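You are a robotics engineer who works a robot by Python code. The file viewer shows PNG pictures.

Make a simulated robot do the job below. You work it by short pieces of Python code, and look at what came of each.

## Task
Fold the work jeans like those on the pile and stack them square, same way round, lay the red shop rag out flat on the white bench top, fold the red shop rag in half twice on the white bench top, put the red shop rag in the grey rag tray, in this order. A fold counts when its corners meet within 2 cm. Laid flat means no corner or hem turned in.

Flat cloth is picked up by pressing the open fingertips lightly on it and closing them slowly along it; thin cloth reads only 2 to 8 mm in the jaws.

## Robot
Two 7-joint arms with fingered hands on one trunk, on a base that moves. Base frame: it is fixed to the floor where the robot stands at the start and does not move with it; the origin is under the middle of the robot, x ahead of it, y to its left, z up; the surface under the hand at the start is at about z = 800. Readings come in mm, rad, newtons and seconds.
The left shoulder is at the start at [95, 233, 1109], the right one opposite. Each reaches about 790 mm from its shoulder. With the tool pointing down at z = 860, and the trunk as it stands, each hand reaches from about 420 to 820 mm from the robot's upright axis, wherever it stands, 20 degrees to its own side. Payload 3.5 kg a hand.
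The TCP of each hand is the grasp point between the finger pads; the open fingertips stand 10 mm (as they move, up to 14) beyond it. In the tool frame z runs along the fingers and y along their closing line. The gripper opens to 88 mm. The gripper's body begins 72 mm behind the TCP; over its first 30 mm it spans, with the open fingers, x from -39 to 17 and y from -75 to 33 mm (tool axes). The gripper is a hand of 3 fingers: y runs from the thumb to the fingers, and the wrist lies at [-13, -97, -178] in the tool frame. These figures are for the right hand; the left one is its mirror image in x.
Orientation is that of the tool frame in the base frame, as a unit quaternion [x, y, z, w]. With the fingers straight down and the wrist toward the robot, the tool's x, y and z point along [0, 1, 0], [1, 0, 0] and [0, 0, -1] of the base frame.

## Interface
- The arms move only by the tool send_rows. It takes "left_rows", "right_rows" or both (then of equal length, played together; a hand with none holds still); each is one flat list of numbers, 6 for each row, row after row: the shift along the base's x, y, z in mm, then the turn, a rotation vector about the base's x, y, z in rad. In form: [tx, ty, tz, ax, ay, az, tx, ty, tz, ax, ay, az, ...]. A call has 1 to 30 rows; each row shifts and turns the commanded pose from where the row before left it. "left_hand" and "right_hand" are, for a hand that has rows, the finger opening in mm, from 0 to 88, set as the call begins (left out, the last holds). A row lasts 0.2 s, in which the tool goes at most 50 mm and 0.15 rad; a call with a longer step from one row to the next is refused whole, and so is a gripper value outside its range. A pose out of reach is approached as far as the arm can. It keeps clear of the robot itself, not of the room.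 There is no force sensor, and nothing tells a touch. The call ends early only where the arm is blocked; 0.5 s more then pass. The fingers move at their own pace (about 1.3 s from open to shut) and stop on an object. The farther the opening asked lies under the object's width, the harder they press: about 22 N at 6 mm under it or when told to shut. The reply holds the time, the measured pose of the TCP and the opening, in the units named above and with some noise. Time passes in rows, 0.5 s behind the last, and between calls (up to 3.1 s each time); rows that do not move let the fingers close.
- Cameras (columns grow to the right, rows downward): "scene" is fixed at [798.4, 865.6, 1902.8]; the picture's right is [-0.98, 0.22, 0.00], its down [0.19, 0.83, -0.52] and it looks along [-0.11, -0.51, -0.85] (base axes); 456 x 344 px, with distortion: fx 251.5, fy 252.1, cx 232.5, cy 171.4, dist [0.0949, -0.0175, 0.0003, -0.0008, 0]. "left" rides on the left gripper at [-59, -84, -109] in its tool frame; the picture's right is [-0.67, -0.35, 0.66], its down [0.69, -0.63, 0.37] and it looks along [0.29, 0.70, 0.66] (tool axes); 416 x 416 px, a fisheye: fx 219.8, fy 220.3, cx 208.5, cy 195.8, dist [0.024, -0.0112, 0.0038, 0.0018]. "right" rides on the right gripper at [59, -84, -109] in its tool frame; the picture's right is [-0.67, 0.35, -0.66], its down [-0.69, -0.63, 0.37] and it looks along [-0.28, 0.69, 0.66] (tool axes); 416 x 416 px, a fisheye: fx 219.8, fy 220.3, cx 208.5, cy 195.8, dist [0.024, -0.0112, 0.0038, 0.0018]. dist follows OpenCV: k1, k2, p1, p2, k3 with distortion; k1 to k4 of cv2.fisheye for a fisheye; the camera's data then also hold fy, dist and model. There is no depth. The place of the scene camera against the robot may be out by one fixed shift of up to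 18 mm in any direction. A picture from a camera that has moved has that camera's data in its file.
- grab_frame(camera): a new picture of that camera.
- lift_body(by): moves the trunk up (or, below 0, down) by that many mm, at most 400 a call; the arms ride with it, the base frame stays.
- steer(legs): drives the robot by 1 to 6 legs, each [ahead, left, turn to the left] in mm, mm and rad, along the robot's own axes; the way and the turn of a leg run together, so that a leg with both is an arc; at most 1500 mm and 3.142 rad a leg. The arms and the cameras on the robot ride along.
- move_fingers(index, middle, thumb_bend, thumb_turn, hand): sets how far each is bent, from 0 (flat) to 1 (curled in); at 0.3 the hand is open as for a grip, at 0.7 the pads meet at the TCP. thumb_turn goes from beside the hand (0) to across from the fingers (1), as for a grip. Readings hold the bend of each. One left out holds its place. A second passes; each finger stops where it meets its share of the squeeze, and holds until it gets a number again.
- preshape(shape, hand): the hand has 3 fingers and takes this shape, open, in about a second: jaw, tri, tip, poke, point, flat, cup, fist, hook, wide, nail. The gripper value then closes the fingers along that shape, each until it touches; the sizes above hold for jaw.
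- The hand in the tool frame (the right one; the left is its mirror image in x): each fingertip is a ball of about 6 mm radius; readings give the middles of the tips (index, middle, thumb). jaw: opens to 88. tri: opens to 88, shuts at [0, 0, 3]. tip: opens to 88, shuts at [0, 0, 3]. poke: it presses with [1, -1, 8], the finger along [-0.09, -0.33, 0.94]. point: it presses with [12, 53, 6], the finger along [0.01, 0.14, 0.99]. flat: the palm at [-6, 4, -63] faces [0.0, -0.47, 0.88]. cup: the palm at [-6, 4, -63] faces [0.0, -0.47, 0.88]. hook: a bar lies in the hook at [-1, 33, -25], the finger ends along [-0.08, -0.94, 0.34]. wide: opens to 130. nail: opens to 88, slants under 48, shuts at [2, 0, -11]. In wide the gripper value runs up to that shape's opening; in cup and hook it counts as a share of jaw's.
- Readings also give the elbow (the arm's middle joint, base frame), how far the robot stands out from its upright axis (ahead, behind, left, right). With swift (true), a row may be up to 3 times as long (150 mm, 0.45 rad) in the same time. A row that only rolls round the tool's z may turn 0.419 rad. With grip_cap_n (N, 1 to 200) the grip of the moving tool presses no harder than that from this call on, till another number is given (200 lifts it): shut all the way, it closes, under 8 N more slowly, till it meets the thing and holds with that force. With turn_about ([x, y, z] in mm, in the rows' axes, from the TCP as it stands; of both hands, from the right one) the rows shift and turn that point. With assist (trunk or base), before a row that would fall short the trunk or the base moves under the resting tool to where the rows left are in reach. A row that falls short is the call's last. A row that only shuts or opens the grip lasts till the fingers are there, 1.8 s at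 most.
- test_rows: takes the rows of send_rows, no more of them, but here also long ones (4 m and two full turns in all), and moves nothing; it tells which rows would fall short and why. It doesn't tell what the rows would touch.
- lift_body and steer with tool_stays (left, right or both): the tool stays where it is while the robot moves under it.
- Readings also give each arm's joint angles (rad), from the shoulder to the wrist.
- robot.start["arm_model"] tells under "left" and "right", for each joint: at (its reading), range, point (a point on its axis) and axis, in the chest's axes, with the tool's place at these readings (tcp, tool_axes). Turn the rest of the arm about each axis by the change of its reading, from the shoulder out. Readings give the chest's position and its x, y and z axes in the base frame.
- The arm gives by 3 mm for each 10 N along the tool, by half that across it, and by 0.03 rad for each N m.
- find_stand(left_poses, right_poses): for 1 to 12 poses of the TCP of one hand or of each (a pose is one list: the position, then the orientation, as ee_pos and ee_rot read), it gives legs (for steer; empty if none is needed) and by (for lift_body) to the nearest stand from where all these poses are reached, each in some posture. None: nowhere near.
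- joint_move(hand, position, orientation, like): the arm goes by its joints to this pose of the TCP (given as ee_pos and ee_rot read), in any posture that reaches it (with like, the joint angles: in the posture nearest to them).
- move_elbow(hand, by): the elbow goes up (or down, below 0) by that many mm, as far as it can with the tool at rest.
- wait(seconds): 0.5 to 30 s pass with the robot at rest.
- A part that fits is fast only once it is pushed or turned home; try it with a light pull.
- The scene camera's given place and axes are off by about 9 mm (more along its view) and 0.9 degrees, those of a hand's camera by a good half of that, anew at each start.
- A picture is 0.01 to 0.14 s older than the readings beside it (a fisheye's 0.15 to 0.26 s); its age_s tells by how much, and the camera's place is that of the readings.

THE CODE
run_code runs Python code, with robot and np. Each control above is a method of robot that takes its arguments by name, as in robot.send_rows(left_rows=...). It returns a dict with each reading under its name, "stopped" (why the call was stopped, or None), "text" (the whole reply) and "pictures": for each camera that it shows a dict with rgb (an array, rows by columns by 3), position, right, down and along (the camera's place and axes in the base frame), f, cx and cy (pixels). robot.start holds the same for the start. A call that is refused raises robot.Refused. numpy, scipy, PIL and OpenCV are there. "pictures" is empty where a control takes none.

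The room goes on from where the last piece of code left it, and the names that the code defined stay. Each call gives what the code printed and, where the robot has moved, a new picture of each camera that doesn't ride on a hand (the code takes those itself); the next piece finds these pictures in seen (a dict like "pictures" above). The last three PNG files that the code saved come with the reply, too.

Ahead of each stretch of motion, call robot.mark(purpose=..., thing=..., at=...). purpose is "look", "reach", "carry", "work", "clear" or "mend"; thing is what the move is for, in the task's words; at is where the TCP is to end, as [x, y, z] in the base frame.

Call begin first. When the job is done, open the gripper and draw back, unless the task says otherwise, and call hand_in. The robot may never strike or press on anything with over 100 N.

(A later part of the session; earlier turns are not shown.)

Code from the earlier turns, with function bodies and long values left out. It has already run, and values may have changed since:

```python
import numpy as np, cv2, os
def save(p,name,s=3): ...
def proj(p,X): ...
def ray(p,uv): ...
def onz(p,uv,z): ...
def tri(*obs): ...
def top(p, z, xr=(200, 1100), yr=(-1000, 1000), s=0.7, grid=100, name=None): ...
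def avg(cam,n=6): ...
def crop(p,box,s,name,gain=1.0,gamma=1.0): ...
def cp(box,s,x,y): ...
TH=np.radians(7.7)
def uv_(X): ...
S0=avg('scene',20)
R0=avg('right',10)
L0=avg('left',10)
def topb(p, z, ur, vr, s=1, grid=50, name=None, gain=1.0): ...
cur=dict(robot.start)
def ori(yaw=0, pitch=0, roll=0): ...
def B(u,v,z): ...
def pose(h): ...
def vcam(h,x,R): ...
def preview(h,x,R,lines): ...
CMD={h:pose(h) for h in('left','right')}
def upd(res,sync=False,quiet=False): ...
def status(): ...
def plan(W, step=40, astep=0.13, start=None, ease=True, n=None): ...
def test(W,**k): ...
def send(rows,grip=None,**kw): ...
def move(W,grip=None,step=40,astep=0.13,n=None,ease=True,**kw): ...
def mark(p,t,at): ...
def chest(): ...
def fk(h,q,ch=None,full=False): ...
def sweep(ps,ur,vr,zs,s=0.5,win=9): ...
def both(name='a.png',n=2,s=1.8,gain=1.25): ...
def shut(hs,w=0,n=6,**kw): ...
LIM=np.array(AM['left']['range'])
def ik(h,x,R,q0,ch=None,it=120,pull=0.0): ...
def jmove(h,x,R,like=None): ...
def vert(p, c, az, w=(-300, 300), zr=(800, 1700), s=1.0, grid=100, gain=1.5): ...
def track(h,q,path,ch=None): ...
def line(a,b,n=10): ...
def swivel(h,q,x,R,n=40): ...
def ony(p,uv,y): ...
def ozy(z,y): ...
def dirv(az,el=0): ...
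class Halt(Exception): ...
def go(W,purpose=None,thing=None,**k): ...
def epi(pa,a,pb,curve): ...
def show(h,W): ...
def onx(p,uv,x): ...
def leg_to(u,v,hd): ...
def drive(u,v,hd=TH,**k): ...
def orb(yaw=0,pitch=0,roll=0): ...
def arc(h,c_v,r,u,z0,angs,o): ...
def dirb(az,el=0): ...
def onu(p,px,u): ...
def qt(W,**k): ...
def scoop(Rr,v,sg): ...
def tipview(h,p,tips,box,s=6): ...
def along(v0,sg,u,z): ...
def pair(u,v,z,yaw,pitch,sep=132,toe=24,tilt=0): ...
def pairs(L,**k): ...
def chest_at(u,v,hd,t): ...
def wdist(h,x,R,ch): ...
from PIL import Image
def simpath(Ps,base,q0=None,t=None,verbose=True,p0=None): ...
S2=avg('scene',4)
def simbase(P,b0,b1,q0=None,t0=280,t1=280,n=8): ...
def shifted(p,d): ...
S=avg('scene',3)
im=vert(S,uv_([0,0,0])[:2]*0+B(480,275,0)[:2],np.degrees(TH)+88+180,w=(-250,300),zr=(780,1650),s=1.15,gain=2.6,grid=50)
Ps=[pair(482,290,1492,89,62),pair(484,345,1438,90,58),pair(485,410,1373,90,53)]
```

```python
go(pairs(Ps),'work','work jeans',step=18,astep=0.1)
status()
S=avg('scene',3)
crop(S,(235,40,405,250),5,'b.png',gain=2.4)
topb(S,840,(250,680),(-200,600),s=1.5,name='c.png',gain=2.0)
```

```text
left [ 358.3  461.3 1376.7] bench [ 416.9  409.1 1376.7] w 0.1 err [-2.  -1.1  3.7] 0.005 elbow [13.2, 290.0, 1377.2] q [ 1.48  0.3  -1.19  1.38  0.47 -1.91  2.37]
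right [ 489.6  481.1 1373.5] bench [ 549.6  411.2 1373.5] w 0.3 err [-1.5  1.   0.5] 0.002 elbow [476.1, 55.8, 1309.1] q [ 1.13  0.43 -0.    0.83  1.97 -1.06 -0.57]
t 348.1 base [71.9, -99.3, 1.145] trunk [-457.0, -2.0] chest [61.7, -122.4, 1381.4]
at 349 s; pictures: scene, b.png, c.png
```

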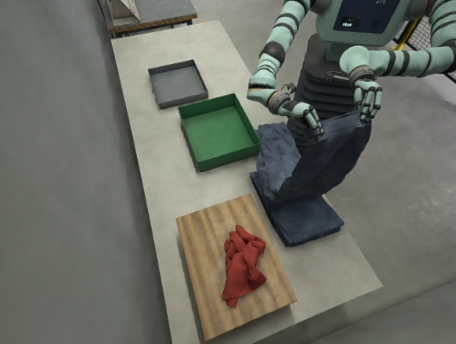

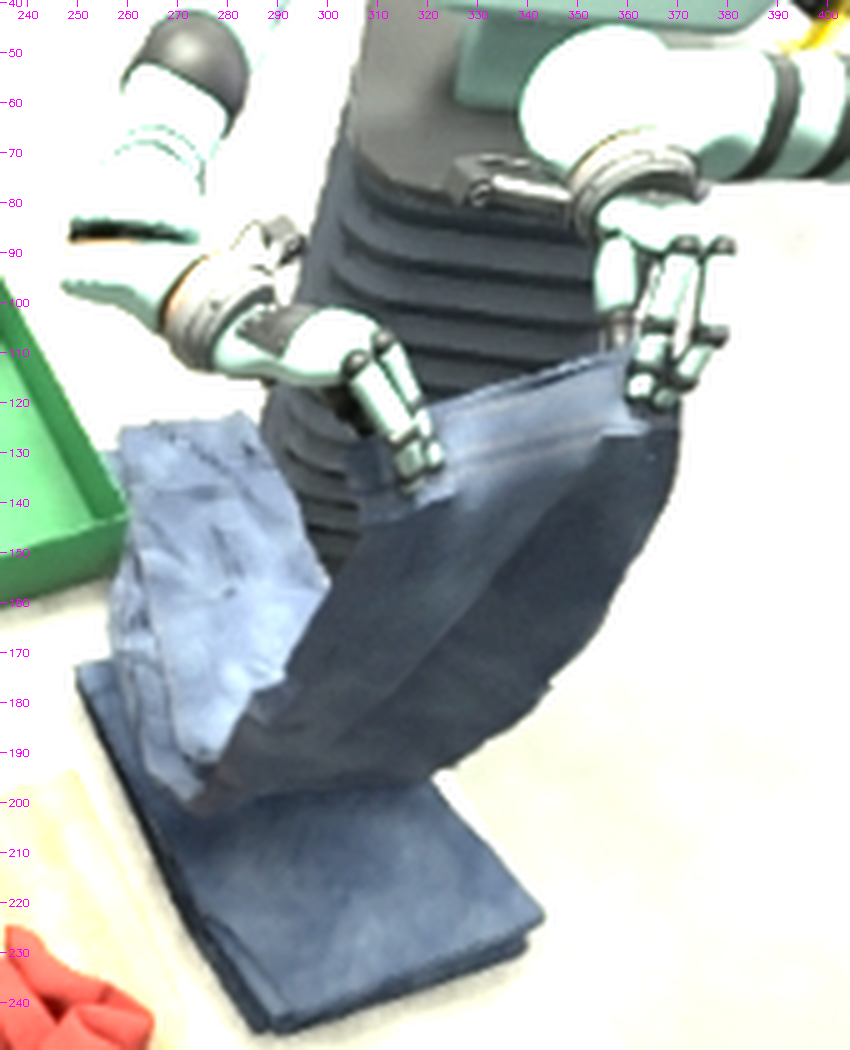

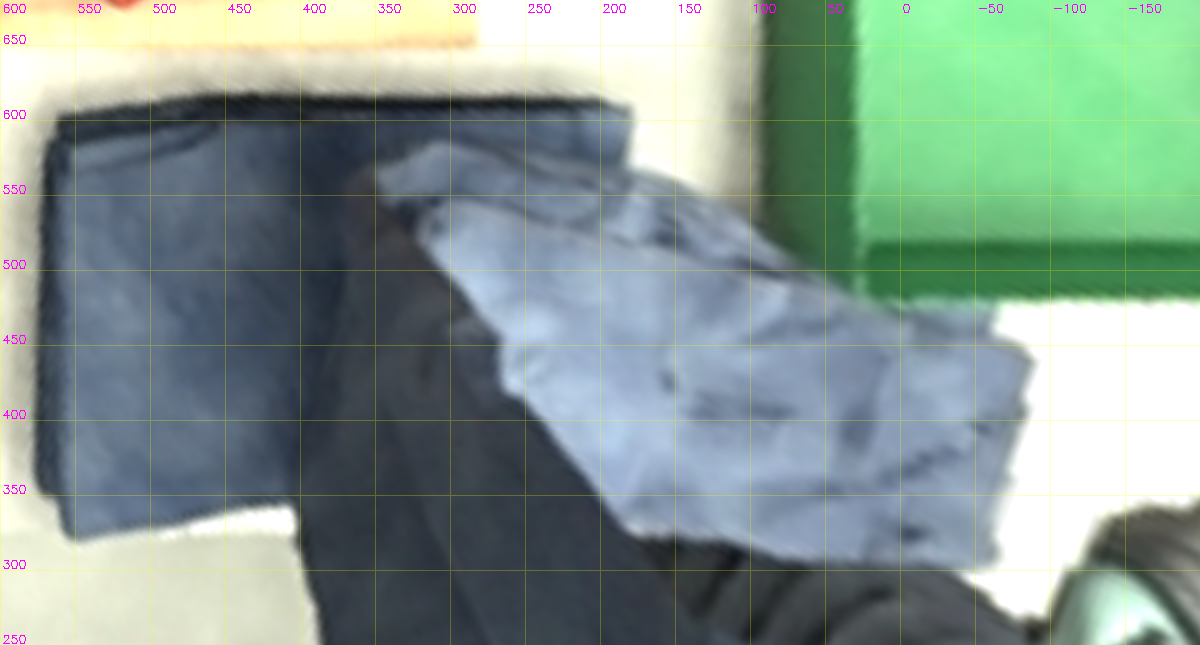

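```python
def margin(q): return float(np.min(np.minimum(q-LIM[:,0],LIM[:,1]-q)))
def evalpath(Ps,P0,b0,b1,t0,t1,q0=None):
    q0=q0 or {h:np.array(cur[h+'_joint angles']) for h in('left','right')}
    worst=0;m=9;wd=0;Q={};elz=9999
    for h in P0:
        q=q0[h]
        for s in np.linspace(0,1,6)[1:]:
            b=np.array(b0)*(1-s)+np.array(b1)*s;ch=chest_at(*b,t0*(1-s)+t1*s)
            q,e,a=ik(h,*P0[h],q,ch,it=40);worst=max(worst,e,a*300);m=min(m,margin(q))
        p=P0[h];wd=max(wd,wdist(h,*p,ch))
        for P in Ps:
            if h not in P: continue
            for x,R in line(p,P[h])[::2]+[P[h]]:
                q,e,a=ik(h,x,R,q,ch,it=40);worst=max(worst,e,a*300);m=min(m,margin(q))
            p=P[h];wd=max(wd,wdist(h,*p,ch));elz=min(elz,fk(h,q,ch,True)[2][3][2])
        Q[h]=q
    return round(worst),round(m,2),round(wd),round(elz),Q
P0={h:CMD[h] for h in CMD}
Ps=[pair(492,565,1222,90,45),pair(512,725,1050,90,35)]
import itertools,time
t=time.time();res=[]
for u,v,hd,tt in itertools.product([20,70],[200,260,320],[40,50,60],[120,200]):
    r=evalpath(Ps,P0,(58,-108,58),(u,v,hd),280,tt);res.append(((u,v,hd,tt),)+r)
res.sort(key=lambda r:(r[1]>3,-r[2]))
for r in res[:14]: print(r[:5],r[5]['left'].round(2),r[5]['right'].round(2))
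print(time.time()-t)
```

```text
((20, 200, 40, 120), 102, 0.02, 686, 1091) [ 1.09  0.39 -0.87  1.38  0.32 -1.91  2.37] [ 1.33  0.09 -0.08  0.4   1.87 -1.12 -0.72]
((20, 200, 40, 200), 136, 0.02, 721, 1161) [ 1.08  0.34 -1.11  1.12  0.29 -1.72  2.54] [ 1.35  0.01  0.07  0.05  1.92 -1.08 -1.09]
((20, 200, 50, 120), 61, 0.02, 646, 1120) [ 1.35  0.24 -1.17  1.12  0.47 -1.75  2.47] [ 1.27  0.29 -0.06  0.4   1.93 -1.17 -0.72]
((20, 200, 50, 200), 98, 0.02, 683, 1168) [ 1.3   0.1  -1.41  0.79  0.43 -1.49  2.59] [ 1.12  0.19  0.03  0.4   1.87 -1.12 -0.86]
((20, 200, 60, 120), 19, 0.02, 608, 1105) [ 1.56 -0.02 -1.41  0.78  0.58 -1.47  2.47] [ 1.21  0.48  0.02  0.38  1.97 -1.23 -0.72]
((20, 200, 60, 200), 58, 0.02, 645, 1146) [ 1.44 -0.27 -1.69  0.29  0.57 -1.11  2.49] [ 1.05  0.37  0.14  0.4   1.89 -1.18 -0.86]
((20, 260, 40, 120), 69, 0.02, 644, 1068) [ 1.04  0.27 -0.84  1.46  0.3  -2.1   2.41] [ 1.31  0.19 -0.14  0.4   2.   -1.22 -0.72]
((20, 260, 40, 200), 93, 0.02, 680, 1150) [ 1.03  0.26 -1.08  1.22  0.3  -1.92  2.6 ] [ 1.14  0.11 -0.08  0.4   1.95 -1.16 -0.87]
((20, 260, 50, 120), 98, 0.02, 604, 1103) [ 1.31  0.16 -1.13  1.23  0.5  -1.97  2.55] [ 1.28  0.37 -0.04  0.32  2.02 -1.28 -0.76]
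((20, 260, 50, 200), 101, 0.02, 642, 1147) [ 1.26  0.07 -1.37  0.95  0.46 -1.73  2.67] [ 1.09  0.28  0.04  0.4   1.94 -1.23 -0.86]
((20, 260, 60, 120), 89, 0.02, 568, 1096) [ 1.58 -0.03 -1.45  0.96  0.71 -1.72  2.63] [ 0.98  0.59 -0.04  0.78  2.03 -1.25 -0.52]
((20, 260, 60, 200), 126, 0.02, 606, 1134) [ 1.46 -0.24 -1.69  0.55  0.66 -1.4   2.64] [ 1.15  0.48  0.12  0.09  2.06 -1.3  -1.04]
((20, 320, 40, 120), 153, 0.02, 604, 1052) [ 1.01  0.14 -0.85  1.5   0.29 -2.27  2.47] [ 1.31  0.27 -0.11  0.33  2.07 -1.34 -0.75]
((20, 320, 40, 200), 150, 0.02, 642, 1138) [ 0.99  0.15 -1.07  1.27  0.32 -2.1   2.66] [ 1.11  0.19 -0.07  0.4   2.01 -1.28 -0.86]
15.768099784851074
at 349 s; pictures: none, as the robot has not moved
```

```python
Ps=[pair(492,565,1222,90,45),pair(508,650,1130,90,38)]
t=time.time();res=[]
for u,v,hd,tt in itertools.product([40,80],[90,130,170],[55,63],[120,200]):
    r=evalpath(Ps,P0,(58,-108,58),(u,v,hd),280,tt);res.append(((u,v,hd,tt),)+r)
res.sort(key=lambda r:(r[1]>3,-r[2]))
for r in res[:12]: print(r[:5],r[5]['left'].round(2),r[5]['right'].round(2))
print(time.time()-t)
```

```text
((80, 90, 63, 120), 1, 0.19, 569, 1113) [ 1.52  0.22 -1.19  1.17  0.53 -1.64  2.33] [ 1.17  0.53 -0.11  0.74  1.89 -1.09 -0.42]
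((40, 90, 63, 120), 2, 0.16, 594, 1126) [ 1.6   0.06 -1.22  0.87  0.51 -1.47  2.28] [ 1.41  0.53 -0.01  0.19  2.   -1.21 -0.75]
((80, 90, 63, 200), 3, 0.16, 598, 1156) [ 1.43  0.12 -1.37  0.96  0.44 -1.45  2.44] [ 1.26  0.41  0.04  0.19  1.99 -1.1  -0.92]
((40, 130, 63, 120), 1, 0.13, 565, 1112) [ 1.58  0.06 -1.19  1.02  0.54 -1.66  2.35] [ 1.1   0.62 -0.06  0.79  1.97 -1.19 -0.4 ]
((80, 130, 63, 200), 0, 0.13, 567, 1142) [ 1.4   0.12 -1.35  1.11  0.47 -1.63  2.5 ] [ 0.95  0.48 -0.05  0.78  1.92 -1.08 -0.57]
((40, 130, 63, 200), 1, 0.11, 593, 1156) [ 1.48 -0.06 -1.38  0.77  0.45 -1.44  2.45] [ 1.17  0.5   0.05  0.31  2.03 -1.21 -0.84]
((40, 130, 55, 120), 2, 0.1, 595, 1127) [ 1.47  0.24 -1.13  1.24  0.57 -1.85  2.41] [ 1.45  0.42 -0.05  0.19  2.03 -1.23 -0.75]
((80, 130, 63, 120), 0, 0.07, 538, 1103) [ 1.49  0.19 -1.17  1.29  0.57 -1.81  2.39] [ 1.01  0.62 -0.12  1.04  1.88 -1.08 -0.25]
((40, 170, 55, 200), 1, 0.06, 595, 1157) [ 1.35  0.13 -1.28  1.14  0.5  -1.82  2.56] [ 1.26  0.4   0.01  0.19  2.06 -1.25 -0.9 ]
((40, 170, 55, 120), 0, 0.02, 566, 1112) [ 1.43  0.19 -1.09  1.32  0.59 -2.01  2.46] [ 1.16  0.52 -0.11  0.78  1.99 -1.22 -0.42]
((40, 170, 63, 120), 1, 0.02, 536, 1103) [ 1.55  0.03 -1.17  1.12  0.57 -1.82  2.42] [ 0.95  0.7  -0.05  1.05  1.98 -1.18 -0.28]
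((80, 130, 55, 120), 0, 0.02, 569, 1112) [ 1.32  0.32 -1.    1.47  0.5  -1.97  2.35] [ 1.21  0.43 -0.16  0.74  1.91 -1.11 -0.43]
4.1012232303619385
at 349 s; pictures: none, as the robot has not moved
```

```python
mark('work','work jeans',B(508,650,1130))
drive(62,105,TH+np.radians(62),tool_stays='both')
r=upd(robot.lift_body(by=-130,tool_stays='both'),sync=True)
status()
Ps=[pair(490,562,1222,90,45),pair(508,648,1130,90,38)]
go(pairs(Ps),'work','work jeans',step=20,astep=0.1)
status()
S=avg('scene',3)
crop(S,(235,100,405,300),5,'b.png',gain=2.4)
topb(S,843,(250,680),(-200,700),s=1.5,name='c.png',gain=2.0)
La,Ra=both('a.png',2,gain=1.4)
```

```text
base at [ 61.3 103.4   0. ] 1.216 chest axes: [[0.3488, 0.9372, -0.002], [-0.9372, 0.3488, 0.0022], [0.0028, 0.0011, 1.0]]
left [ 360.2  458.1 1376.9] bench [ 418.3  405.7 1376.9] w 0.1 err [0. 0. 0.] 0.0 elbow [92.5, 401.6, 1255.5] q [ 1.66 -0.23 -0.73  1.48  0.57 -2.63  2.28]
right [ 490.   477.7 1374.1] bench [ 549.6  407.7 1374.1] w 0.3 err [0. 0. 0.] 0.0 elbow [571.7, 117.0, 1179.6] q [ 0.7   1.09  0.22  1.77  2.13 -1.07  0.2 ]
t 356.5 base [46.9, 110.6, 1.216] trunk [-327.0, 128.0] chest [45.7, 97.0, 1252.8]
left [ 350.7  702.2 1127.3] bench [ 441.6  648.9 1127.3] w 0.1 err [-0.5  0.8 -2.7] 0.004 elbow [1.4, 485.5, 1223.6] q [ 1.52  0.17 -1.34  1.1   0.57 -1.61  2.45]
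right [ 481.4  719.7 1131.7] bench [ 573.5  648.7 1131.7] w 0.3 err [-0.6  0.6  1.7] 0.006 elbow [458.7, 301.0, 1171.9] q [ 1.14  0.5  -0.09  0.62  1.97 -1.12 -0.57]
t 361.6 base [46.9, 110.6, 1.216] trunk [-327.0, 128.0] chest [44.5, 99.8, 1251.3]
at 362 s; pictures: scene, b.png, c.png, a.png
```

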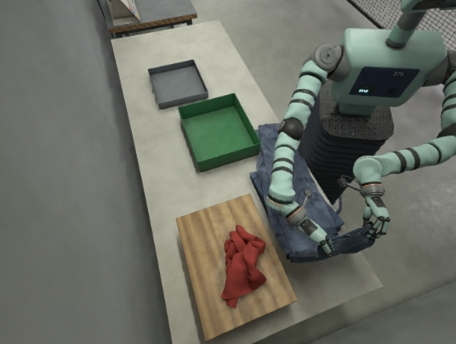

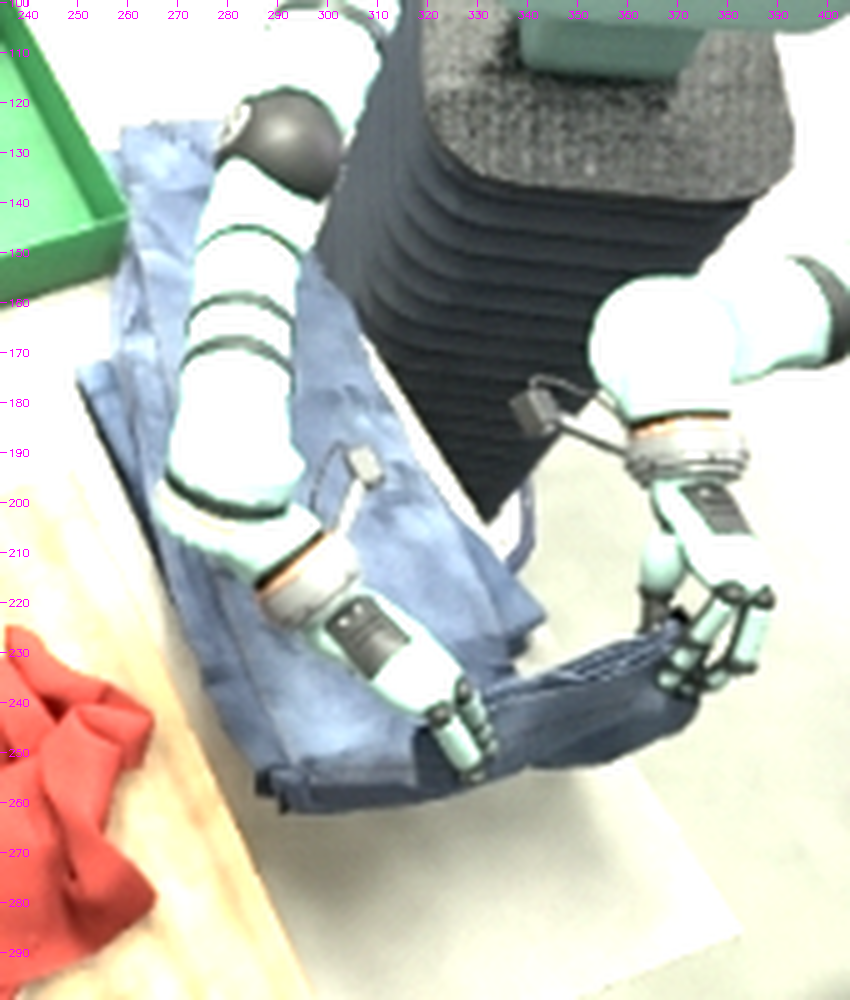

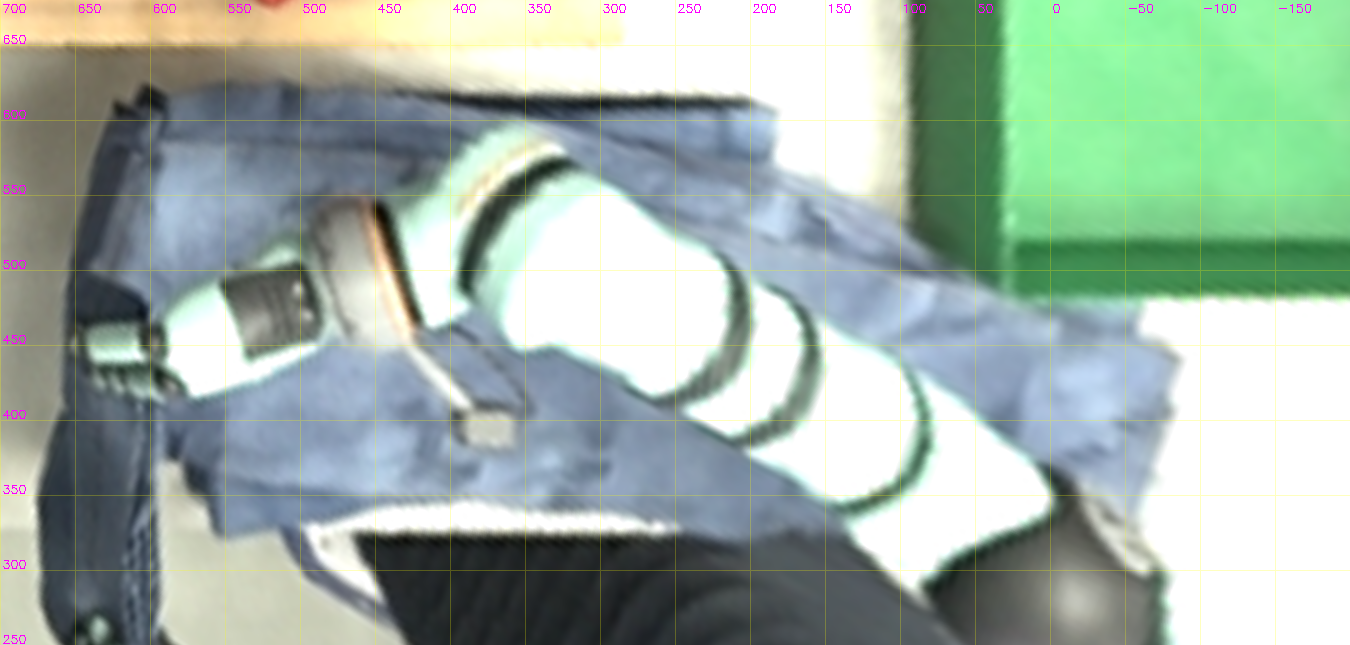

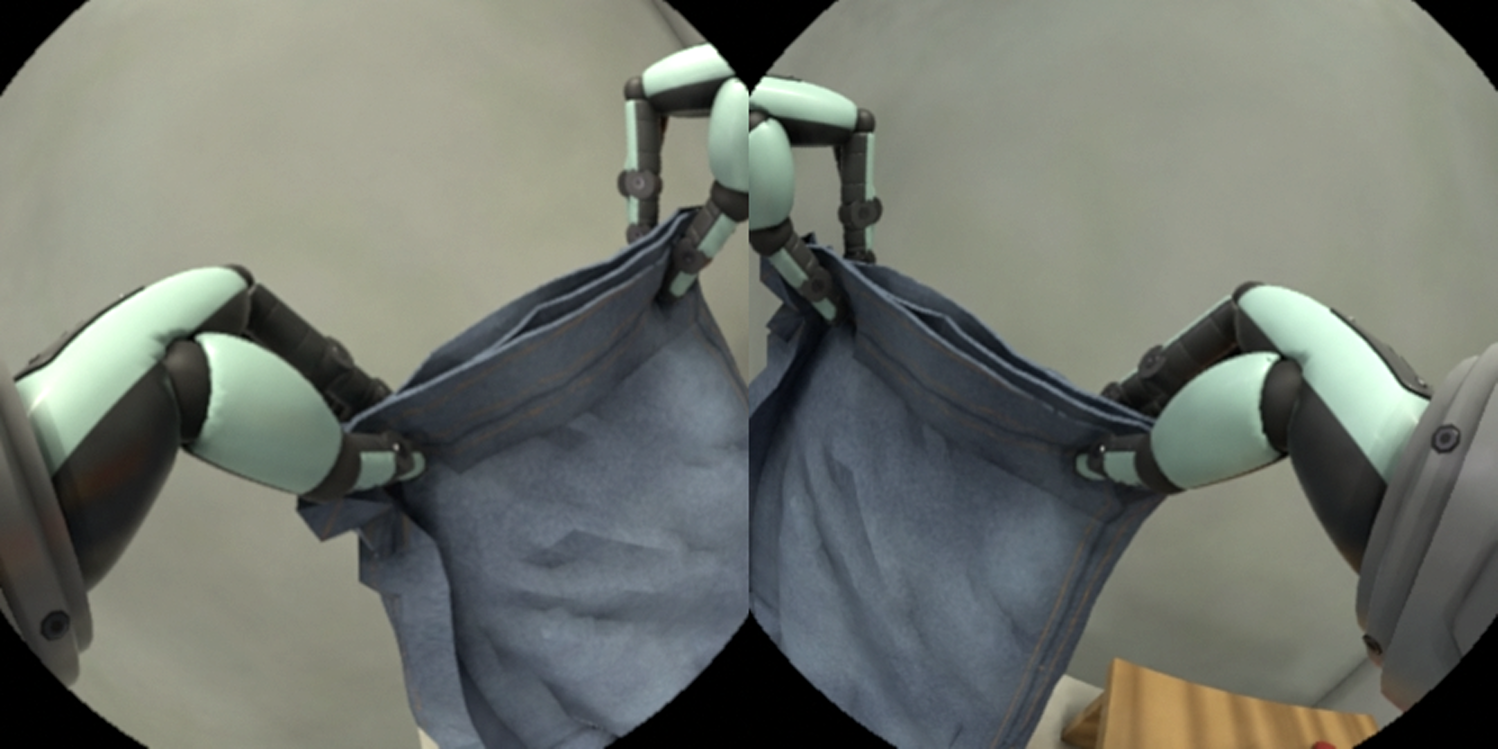

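```python
La=avg('left',5);Ra=avg('right',5)
crop(La,(140,200,300,416),5,'a.png',gain=2.2)
crop(Ra,(0,90,110,230),7,'b.png',gain=2.4)
crop(Ra,(130,200,270,416),5,'c.png',gain=2.2)
```

```text
at 362 s; pictures: a.png, b.png, c.png
```

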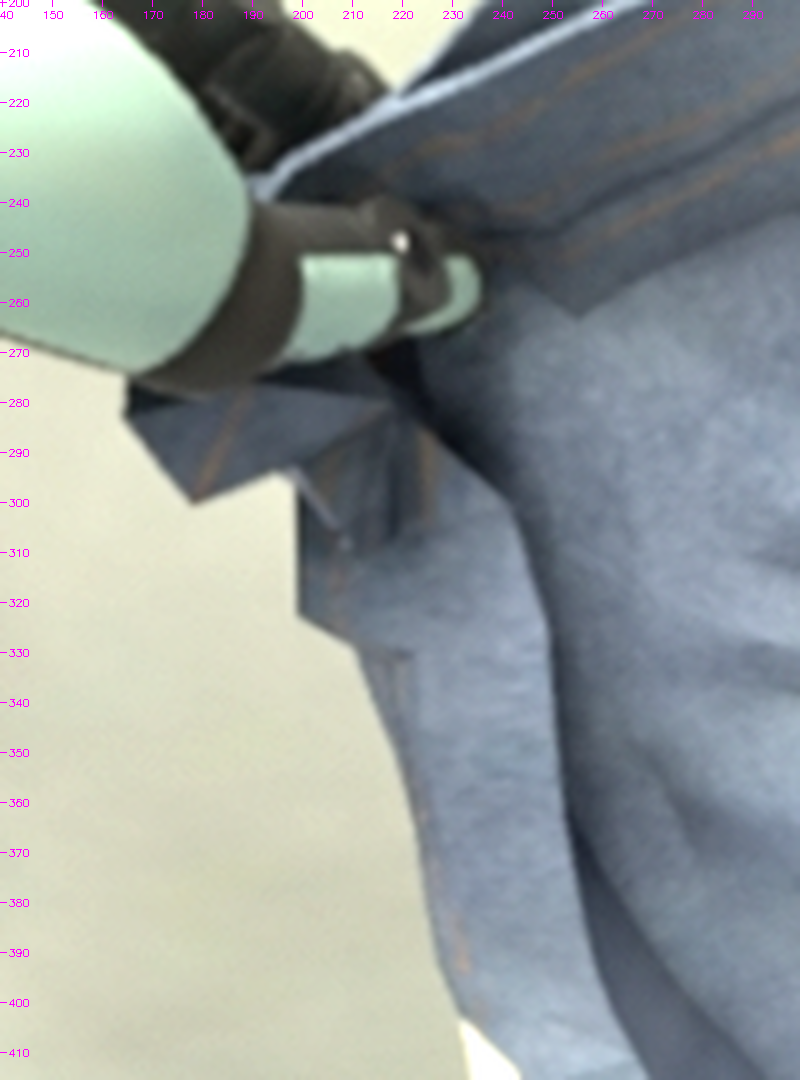

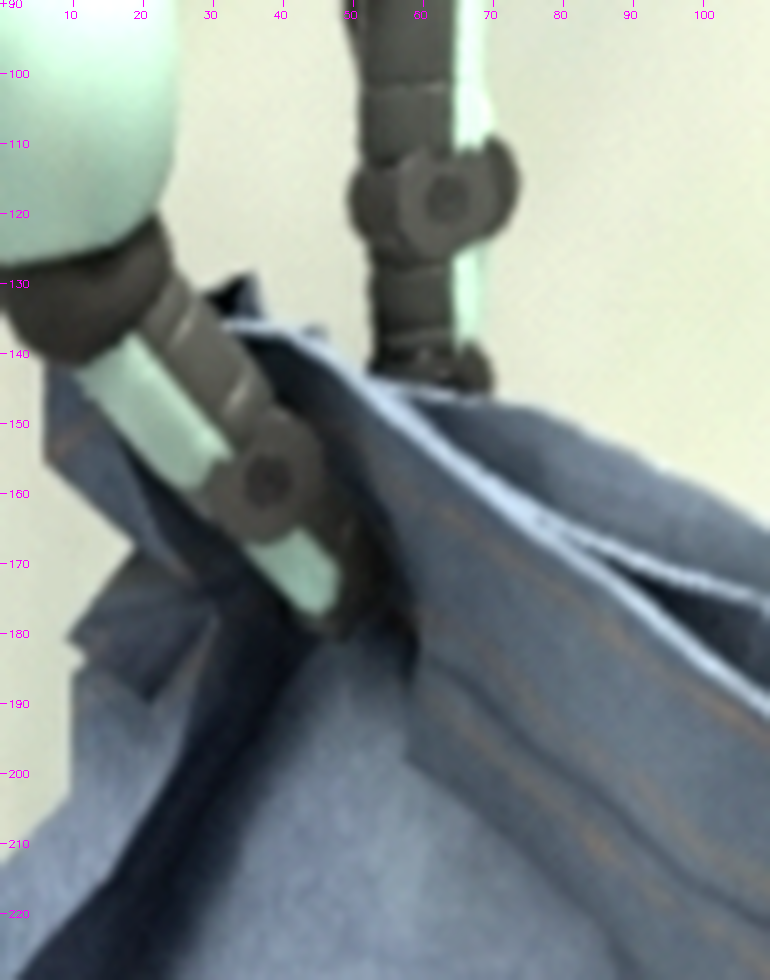

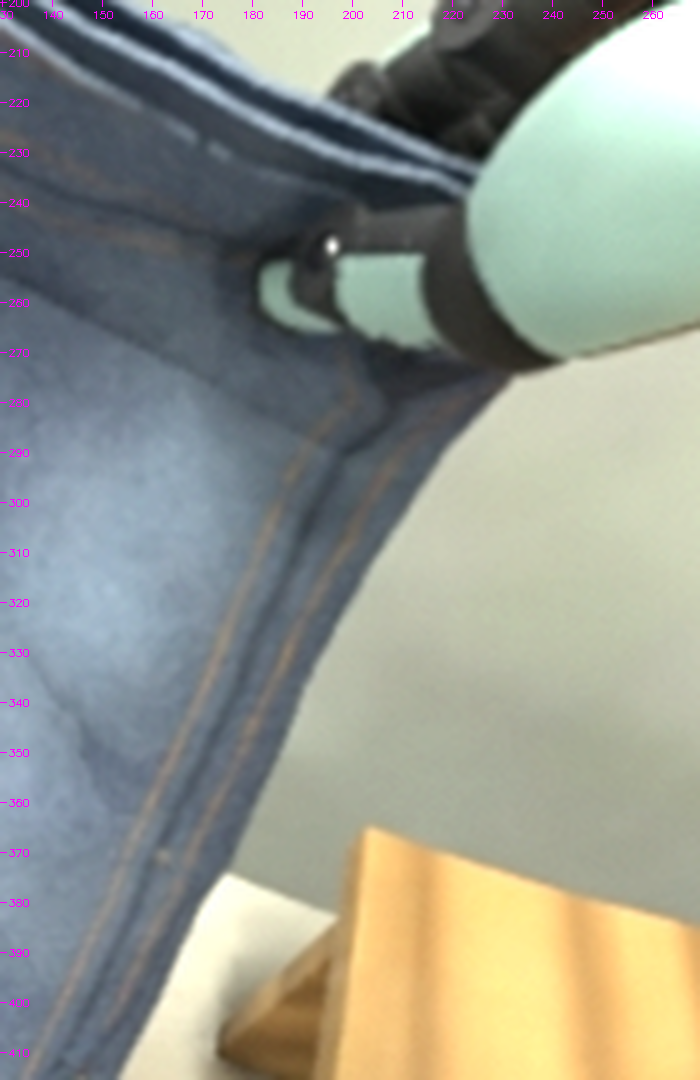

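```python
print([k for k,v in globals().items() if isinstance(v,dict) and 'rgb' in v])
print([k for k in robot.start.keys()])
print(robot.start.get('stands out'))
for px in [(297,111),(300,117),(293,142)]:
    for z in (100,200,300):
        X=uv_(onz(S2,px,z))-[60.3,-537.2,0];a=np.radians(51.3)
        print(px,z,'ahead',round(X[0]*np.cos(a)+X[1]*np.sin(a)),'left',round(-X[0]*np.sin(a)+X[1]*np.cos(a)))
crop(S0,(90,0,260,70),7,'b.png',gain=1.3)
Image.fromarray(cv2.resize(np.hstack([np.asarray(L0['rgb']),np.asarray(R0['rgb'])]),None,fx=1.8,fy=1.8)).save('a.png')
```

```text
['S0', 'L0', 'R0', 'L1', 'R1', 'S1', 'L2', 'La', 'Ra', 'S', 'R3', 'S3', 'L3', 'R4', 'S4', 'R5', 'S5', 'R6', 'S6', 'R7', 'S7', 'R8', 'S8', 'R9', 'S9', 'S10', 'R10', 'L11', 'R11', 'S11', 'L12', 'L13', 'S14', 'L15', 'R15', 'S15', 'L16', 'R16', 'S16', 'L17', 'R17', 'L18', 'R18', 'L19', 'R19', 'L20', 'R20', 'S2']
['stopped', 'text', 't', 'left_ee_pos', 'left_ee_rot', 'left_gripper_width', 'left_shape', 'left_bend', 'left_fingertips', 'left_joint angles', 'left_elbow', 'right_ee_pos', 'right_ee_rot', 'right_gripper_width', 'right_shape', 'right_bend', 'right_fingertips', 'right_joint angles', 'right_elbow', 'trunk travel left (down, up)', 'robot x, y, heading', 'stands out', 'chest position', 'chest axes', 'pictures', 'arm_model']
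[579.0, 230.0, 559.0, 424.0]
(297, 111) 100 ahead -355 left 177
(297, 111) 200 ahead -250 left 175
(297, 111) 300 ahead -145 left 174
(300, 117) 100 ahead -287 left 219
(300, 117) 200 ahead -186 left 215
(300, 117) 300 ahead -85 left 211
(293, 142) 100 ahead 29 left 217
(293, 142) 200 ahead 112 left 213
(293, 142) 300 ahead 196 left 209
at 362 s; pictures: b.png, a.png
```

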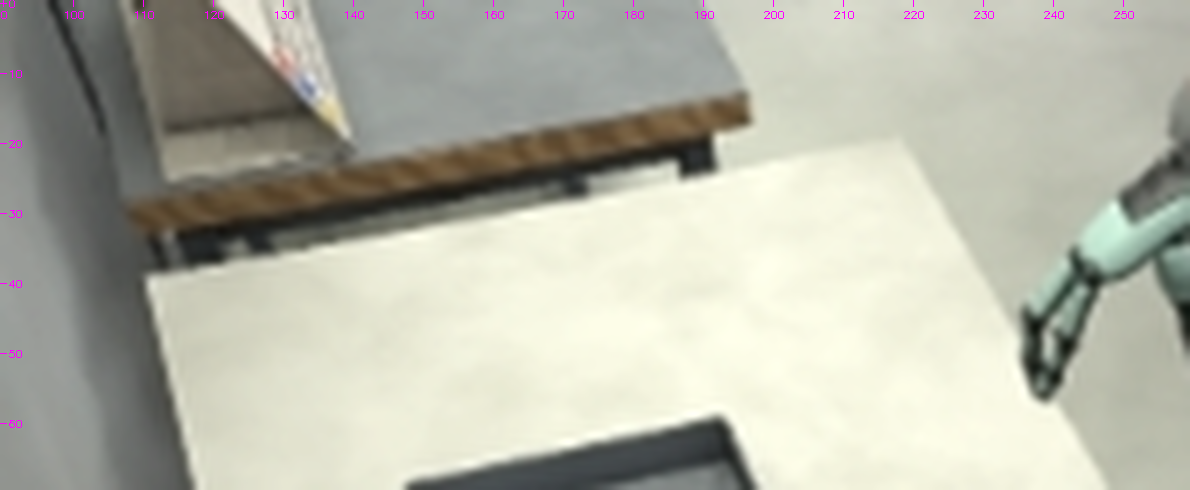

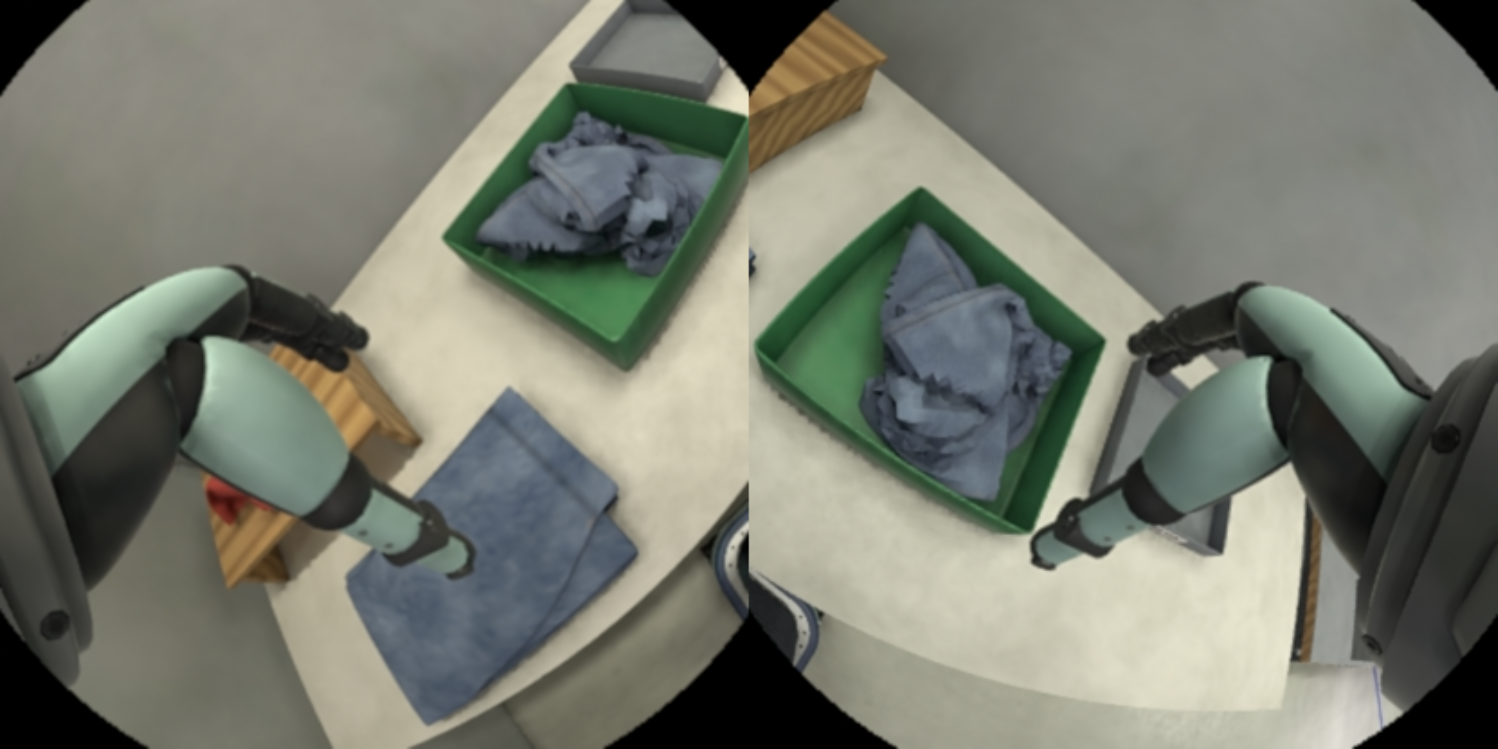

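```python
def pair2(u,v,z,yaw,pitch,oy=None,sep=132,toe=24):
    P=pair(u,v,z,yaw,pitch,sep,toe)
    if oy is None: return P
    Q=pair(u,v,z,oy,pitch,sep,toe)
    return {h:(P[h][0],Q[h][1]) for h in P}
def PD(d,z,pitch,oy=72,yaw=102): return pair2(540-0.175*d,-1163+0.982*d,z,yaw,pitch,oy)
qs={'left':np.array([2.0,0.2,-0.3,1.3,0.1,-1.4,0.9]),'right':np.array([1.7,0.56,0.08,1.19,1.6,-0.76,0.])}
for base in [(35,-1330,25),(35,-1300,30),(35,-1350,33)]:
    print(base);simpath([PD(0,1900,104),PD(0,1847,100),PD(194,1678,85)],base,q0=qs)
Ps=[pair(492,560,1225,90,45),pair(485,425,1360,90,53)]
print(qt(pairs(Ps)))
```

```text
(35, -1330, 25)
left [  475. -1177.  1900.] [ 2.17  0.14 -0.53  0.85 -0.34 -1.29  1.15] 0 0.0 wd 560 elb [  215. -1120.  1570.]
left [  475. -1177.  1847.] [ 2.02  0.1  -0.49  1.08 -0.33 -1.47  1.15] 0 0.0 wd 533 elb [  237. -1106.  1529.]
left [ 442. -986. 1678.] [ 1.37  0.32 -0.32  1.83 -0.2  -1.64  1.07] 0 0.0 wd 397 elb [ 229. -972. 1361.]
right [  605. -1149.  1900.] [ 2.16  0.43  1.51  0.05  1.29 -1.11 -1.12] 55 0.05 wd 650 elb [  383. -1440.  1586.]
right [  605. -1149.  1847.] [ 2.09  0.43  1.73  0.05  1.05 -1.18 -1.09] 28 0.04 wd 621 elb [  398. -1440.  1564.]
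right [ 571. -959. 1678.] [ 1.97  0.1   1.21  0.05  1.47 -0.99 -1.28] 31 0.01 wd 618 elb [  375. -1353.  1516.]
(35, -1300, 30)
left [  475. -1177.  1900.] [ 2.33  0.   -0.55  0.6  -0.36 -1.23  1.28] 0 0.0 wd 580 elb [  183. -1135.  1584.]
left [  475. -1177.  1847.] [ 2.14 -0.02 -0.5   0.89 -0.34 -1.45  1.25] 0 0.0 wd 555 elb [  210. -1110.  1544.]
left [ 442. -986. 1678.] [ 1.43  0.2  -0.39  1.75 -0.24 -1.66  1.13] 0 0.0 wd 415 elb [ 218. -964. 1371.]
right [  605. -1149.  1900.] [ 2.12  0.38  1.4   0.4   1.3  -1.28 -0.84] 32 0.03 wd 623 elb [  392. -1367.  1576.]
right [  605. -1149.  1847.] [ 2.09  0.49  1.63  0.2   1.12 -1.31 -0.93] 4 0.01 wd 594 elb [  411. -1396.  1569.]
right [ 571. -959. 1678.] [ 2.95  2.55  2.34  0.05  1.06 -0.97 -2.98] 1354 2.95 wd 580 elb [  278. -1739.  1287.]
(35, -1350, 33)
left [  475. -1177.  1900.] [ 2.25  0.07 -0.54  0.7  -0.36 -1.17  1.26] 0 0.0 wd 573 elb [  181. -1148.  1578.]
left [  475. -1177.  1847.] [ 2.08  0.04 -0.49  0.97 -0.34 -1.37  1.23] 0 0.0 wd 547 elb [  203. -1125.  1536.]
left [ 442. -986. 1678.] [ 1.41  0.27 -0.36  1.7  -0.21 -1.53  1.15] 0 0.0 wd 425 elb [ 190. -986. 1370.]
right [  605. -1149.  1900.] [ 2.15  0.52  1.4   0.05  1.33 -1.1  -1.13] 39 0.03 wd 630 elb [  405. -1438.  1590.]
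right [  605. -1149.  1847.] [ 2.09  0.52  1.65  0.07  1.07 -1.18 -1.08] 11 0.02 wd 601 elb [  419. -1435.  1569.]
right [ 571. -959. 1678.] [ 1.93  0.19  1.45  0.09  1.17 -0.99 -1.28] 10 0.01 wd 600 elb [  400. -1347.  1508.]
every row is in reach
at 362 s; pictures: scene
```

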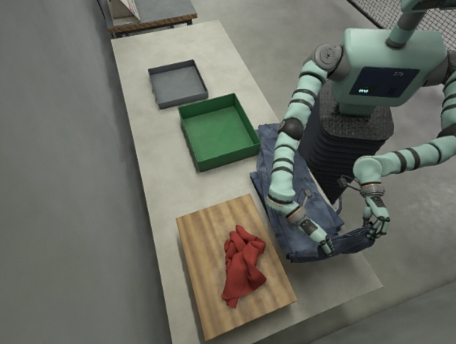

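```python
def PD(d,z,pitch,oy=68,yaw=101): return pair2(517-0.152*d,-1163+0.988*d,z,yaw,pitch,oy)
for base in [(45,-1310,32),(45,-1290,30)]:
    print(base);simpath([PD(0,1880,106),PD(0,1847,102),PD(194,1678,85)],base,q0=qs)
go(pairs([pair(492,560,1225,90,45),pair(485,420,1365,90,53)]),'mend','work jeans',step=32)
drive(58,-100,TH+np.radians(58),tool_stays='both')
r=upd(robot.lift_body(by=128,tool_stays='both'),sync=True)
status()
Ps=[pair(465,290,1500,88,66),pair(440,175,1625,86,78),pair(420,135,1780,80,90),pair(415,135,1925,75,100)]
print(qt(pairs(Ps)))
```

```text
(45, -1310, 32)
left [  452. -1176.  1880.] [ 2.11  0.09 -0.5   1.08 -0.29 -1.33  1.14] 0 0.0 wd 535 elb [  210. -1082.  1550.]
left [  452. -1176.  1847.] [ 2.04  0.04 -0.47  1.18 -0.28 -1.45  1.15] 0 0.0 wd 520 elb [  221. -1082.  1527.]
left [ 423. -984. 1678.] [ 1.39  0.22 -0.33  1.87 -0.14 -1.63  1.06] 0 0.0 wd 387 elb [ 210. -959. 1359.]
right [  582. -1150.  1880.] [ 1.87  0.45  0.45  0.63  2.07 -0.94 -0.86] 0 0.0 wd 575 elb [  435. -1365.  1528.]
right [  582. -1150.  1847.] [ 1.73  0.44  0.37  0.86  2.   -0.91 -0.66] 0 0.0 wd 556 elb [  452. -1366.  1487.]
right [ 552. -959. 1678.] [ 1.53  0.15  0.16  0.92  1.77 -0.71 -0.67] 0 0.0 wd 548 elb [  423. -1299.  1402.]
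(45, -1290, 30)
left [  452. -1176.  1880.] [ 2.13  0.07 -0.51  1.06 -0.29 -1.37  1.14] 0 0.0 wd 537 elb [  217. -1075.  1553.]
left [  452. -1176.  1847.] [ 2.06  0.02 -0.48  1.16 -0.29 -1.49  1.15] 0 0.0 wd 523 elb [  228. -1076.  1529.]
left [ 423. -984. 1678.] [ 1.4   0.19 -0.33  1.9  -0.16 -1.69  1.05] 0 0.0 wd 382 elb [ 226. -952. 1359.]
right [  582. -1150.  1880.] [ 1.87  0.44  0.45  0.63  2.09 -0.97 -0.84] 0 0.0 wd 575 elb [  433. -1359.  1528.]
right [  582. -1150.  1847.] [ 1.73  0.44  0.37  0.86  2.03 -0.93 -0.65] 0 0.0 wd 556 elb [  450. -1360.  1487.]
right [ 552. -959. 1678.] [ 1.52  0.15  0.15  0.97  1.77 -0.73 -0.63] 0 0.0 wd 544 elb [  424. -1293.  1397.]
base at [ 61.9 -93.2   0. ] 1.146 chest axes: [[0.412, 0.9098, -0.0502], [-0.9109, 0.4125, 0.001], [0.0216, 0.0453, 0.9987]]
left [ 360.9  477.1 1362.3] bench [ 421.6  424.4 1362.3] w 0.1 err [0. 0. 0.] 0.0 elbow [11.9, 303.4, 1411.0] q [ 1.6   0.35 -1.39  1.37  0.63 -1.9   2.53]
right [ 491.3  495.3 1364.3] bench [ 553.2  425.  1364.3] w 0.3 err [0. 0. 0.] 0.0 elbow [481.3, 69.8, 1305.5] q [ 1.13  0.45 -0.05  0.8   2.04 -1.03 -0.61]
t 372.2 base [73.8, -84.0, 1.146] trunk [-454.0, 1.0] chest [63.6, -110.8, 1378.4]
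every row is in reach
at 372 s; pictures: scene
```

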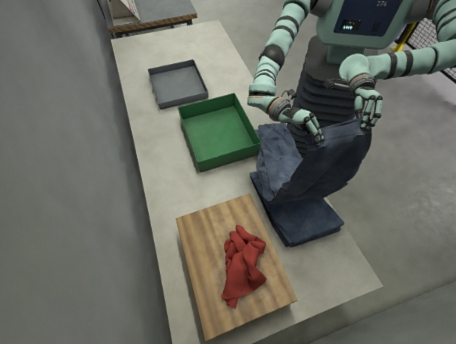

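```python
Ps=[pair(465,290,1500,88,66),pair(435,175,1625,86,78),pair(410,140,1790,86,90),pair2(350,205,1935,105,102,88)]
go(pairs(Ps),'mend','work jeans',step=36)
status()
S=avg('scene',2)
topb(S,837,(280,660),(100,600),s=1.6,name='c.png',gain=1.8)
```

```text
left [ 256.1  227.7 1939.5] bench [ 284.3  191.3 1939.5] w 0.1 err [-2.4  3.1  4.5] 0.004 elbow [-54.6, 166.4, 1674.2] q [ 2.54  0.61 -1.19  1.26  0.61 -1.49  1.58]
right [ 378.6  276.5 1937.4] bench [ 412.2  223.3 1937.4] w 0.3 err [-1.7  1.   2.4] 0.002 elbow [465.7, 54.9, 1540.1] q [ 1.87  0.65 -0.03  1.04  1.73 -0.6  -0.2 ]
t 377.6 base [73.8, -84.0, 1.146] trunk [-454.0, 1.0] chest [61.7, -111.3, 1378.6]
at 378 s; pictures: scene, c.png
```

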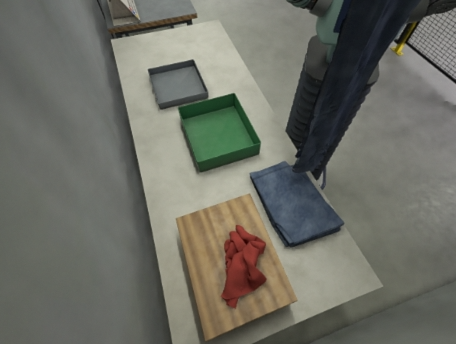

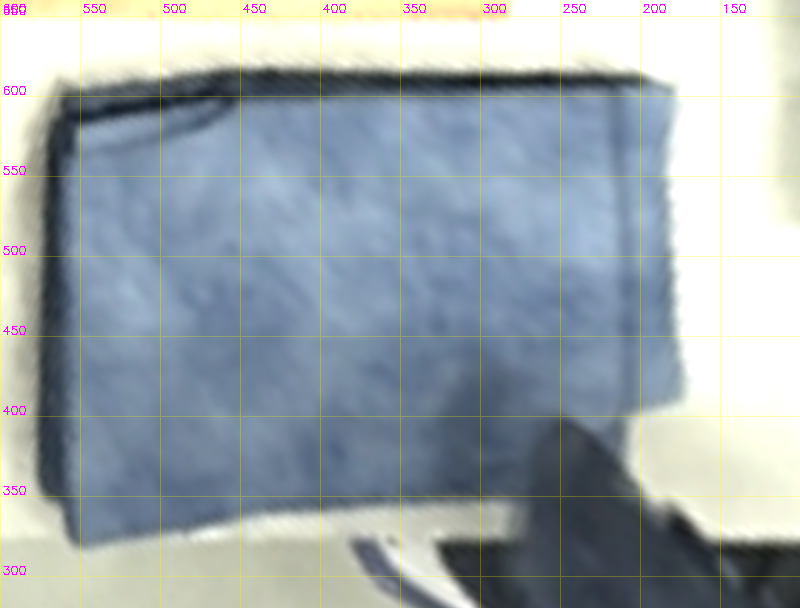

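```python
def drives(wps,**k):
    x,y,h=cur['robot x, y, heading'];legs=[]
    for u,v,hd in wps:
        hd=TH+np.radians(hd);T=B(u,v,0)[:2];d=T-[x,y];th=hd-h;a=h+th/2;s=np.sinc(th/2/np.pi)
        legs.append([float((d[0]*np.cos(a)+d[1]*np.sin(a))/s),float((-d[0]*np.sin(a)+d[1]*np.cos(a))/s),float(th)]);x,y=T;h=hd
    res=upd(robot.steer(legs=legs,**k),sync=True)
    x,y,h=cur['robot x, y, heading'];print('base at',uv_([x,y,0])[:2].round(),'hd',round(np.degrees(h-TH),1),[l for l in res['text'].split('\n') if 'short' in l or 'bump' in l]);return res
def basepose():
    x,y,h=cur['robot x, y, heading'];return tuple(uv_([x,y,0])[:2])+(np.degrees(h-TH),)
mark('carry','work jeans',B(440,-1130,1937))
drives([(15,-690,44.5),(42,-1295,31)])
status()
print(qt(pairs([PD(0,1875,105)])))
S=avg('scene',2)
crop(S,(150,0,290,80),8,'b.png',gain=1.3)
```

```text
base at [   40. -1306.] hd 31.1 []
left [  521.9 -1093.1  1939. ] bench [  370.7 -1153.2  1939. ] w 0.1 err [0. 0. 0.] 0.0 elbow [215.1, -1005.0, 1672.3] q [ 2.54  0.61 -1.19  1.26  0.61 -1.49  1.58]
right [  653.6 -1105.6  1936.8] bench [  499.6 -1183.2  1936.8] w 0.3 err [0. 0. 0.] 0.0 elbow [631.9, -1337.2, 1539.5] q [ 1.86  0.65 -0.03  1.04  1.73 -0.59 -0.19]
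t 385.2 base [215.1, -1289.2, 0.678] trunk [-454.0, 1.0] chest [196.6, -1307.0, 1378.6]
every row is in reach
at 386 s; pictures: scene, b.png
```

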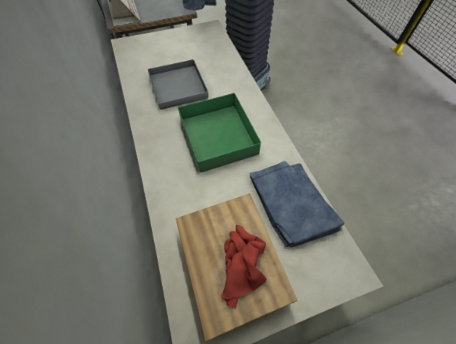

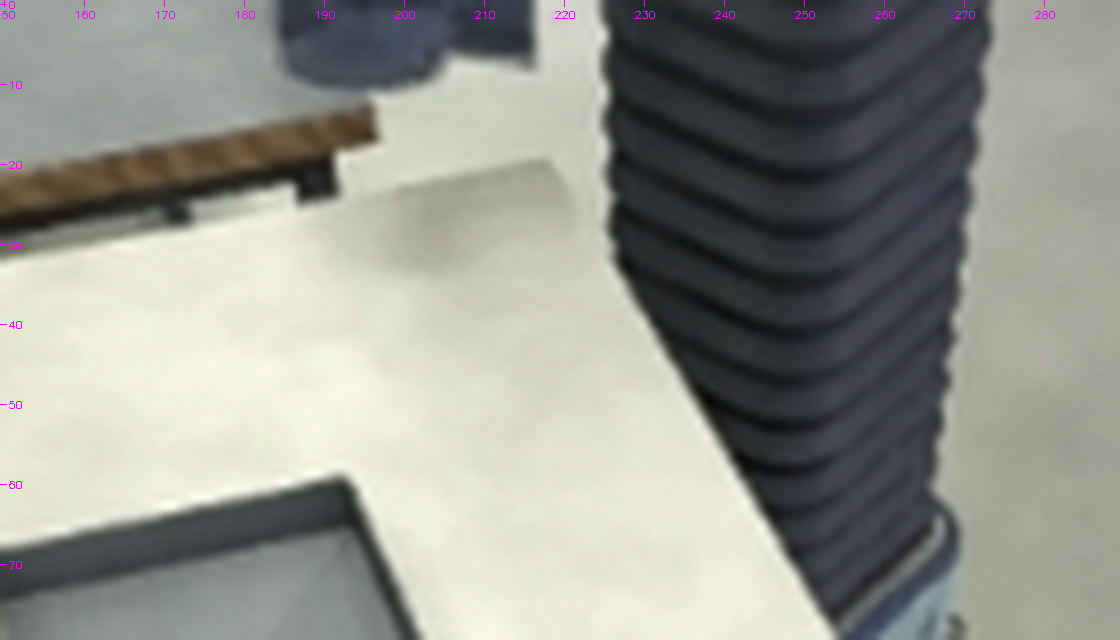

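```python
for z in (800,850,900): print(z,uv_(onz(S,(196,13),z)).round(),uv_(onz(S,(196.5,17),z-37)).round())
print(uv_(onz(S,(218,19),800)))
go(pairs([PD(10,1868,104)]),'carry','work jeans',step=12,astep=0.06)
upd(robot.wait(seconds=5))
status()
fr=[avg('scene',1) for i in range(5)]
print([float(np.abs(np.asarray(a['rgb'],float)-np.asarray(b['rgb'],float))[0:30,170:220].mean().round(1)) for a,b in zip(fr,fr[1:])])
crop(fr[-1],(150,0,250,60),10,'b.png',gain=1.5)
```

```text
800 [  436. -1347.   800.] [  432. -1362.   763.]
850 [  457. -1252.   850.] [  453. -1269.   813.]
900 [  479. -1157.   900.] [  474. -1176.   863.]
[  298.8 -1212.2   800. ]
left [  603.7 -1092.6  1866.3] bench [  451.9 -1163.6  1866.3] w 0.1 err [ 0.9  2.2 -1.7] 0.004 elbow [278.6, -1023.7, 1637.1] q [ 2.44  0.41 -1.29  1.16  0.46 -1.63  1.73]
right [  728.8 -1049.4  1868.3] bench [  581.6 -1137.6  1868.3] w 0.3 err [0.9 3.1 0.3] 0.003 elbow [618.1, -1291.0, 1518.1] q [ 1.83  0.46  0.32  0.69  2.14 -0.89 -0.82]
t 396.7 base [215.1, -1289.1, 0.678] trunk [-454.0, 1.0] chest [195.8, -1305.1, 1378.4]
[0.8, 0.8, 0.8, 0.8]
at 397 s; pictures: scene, b.png
```

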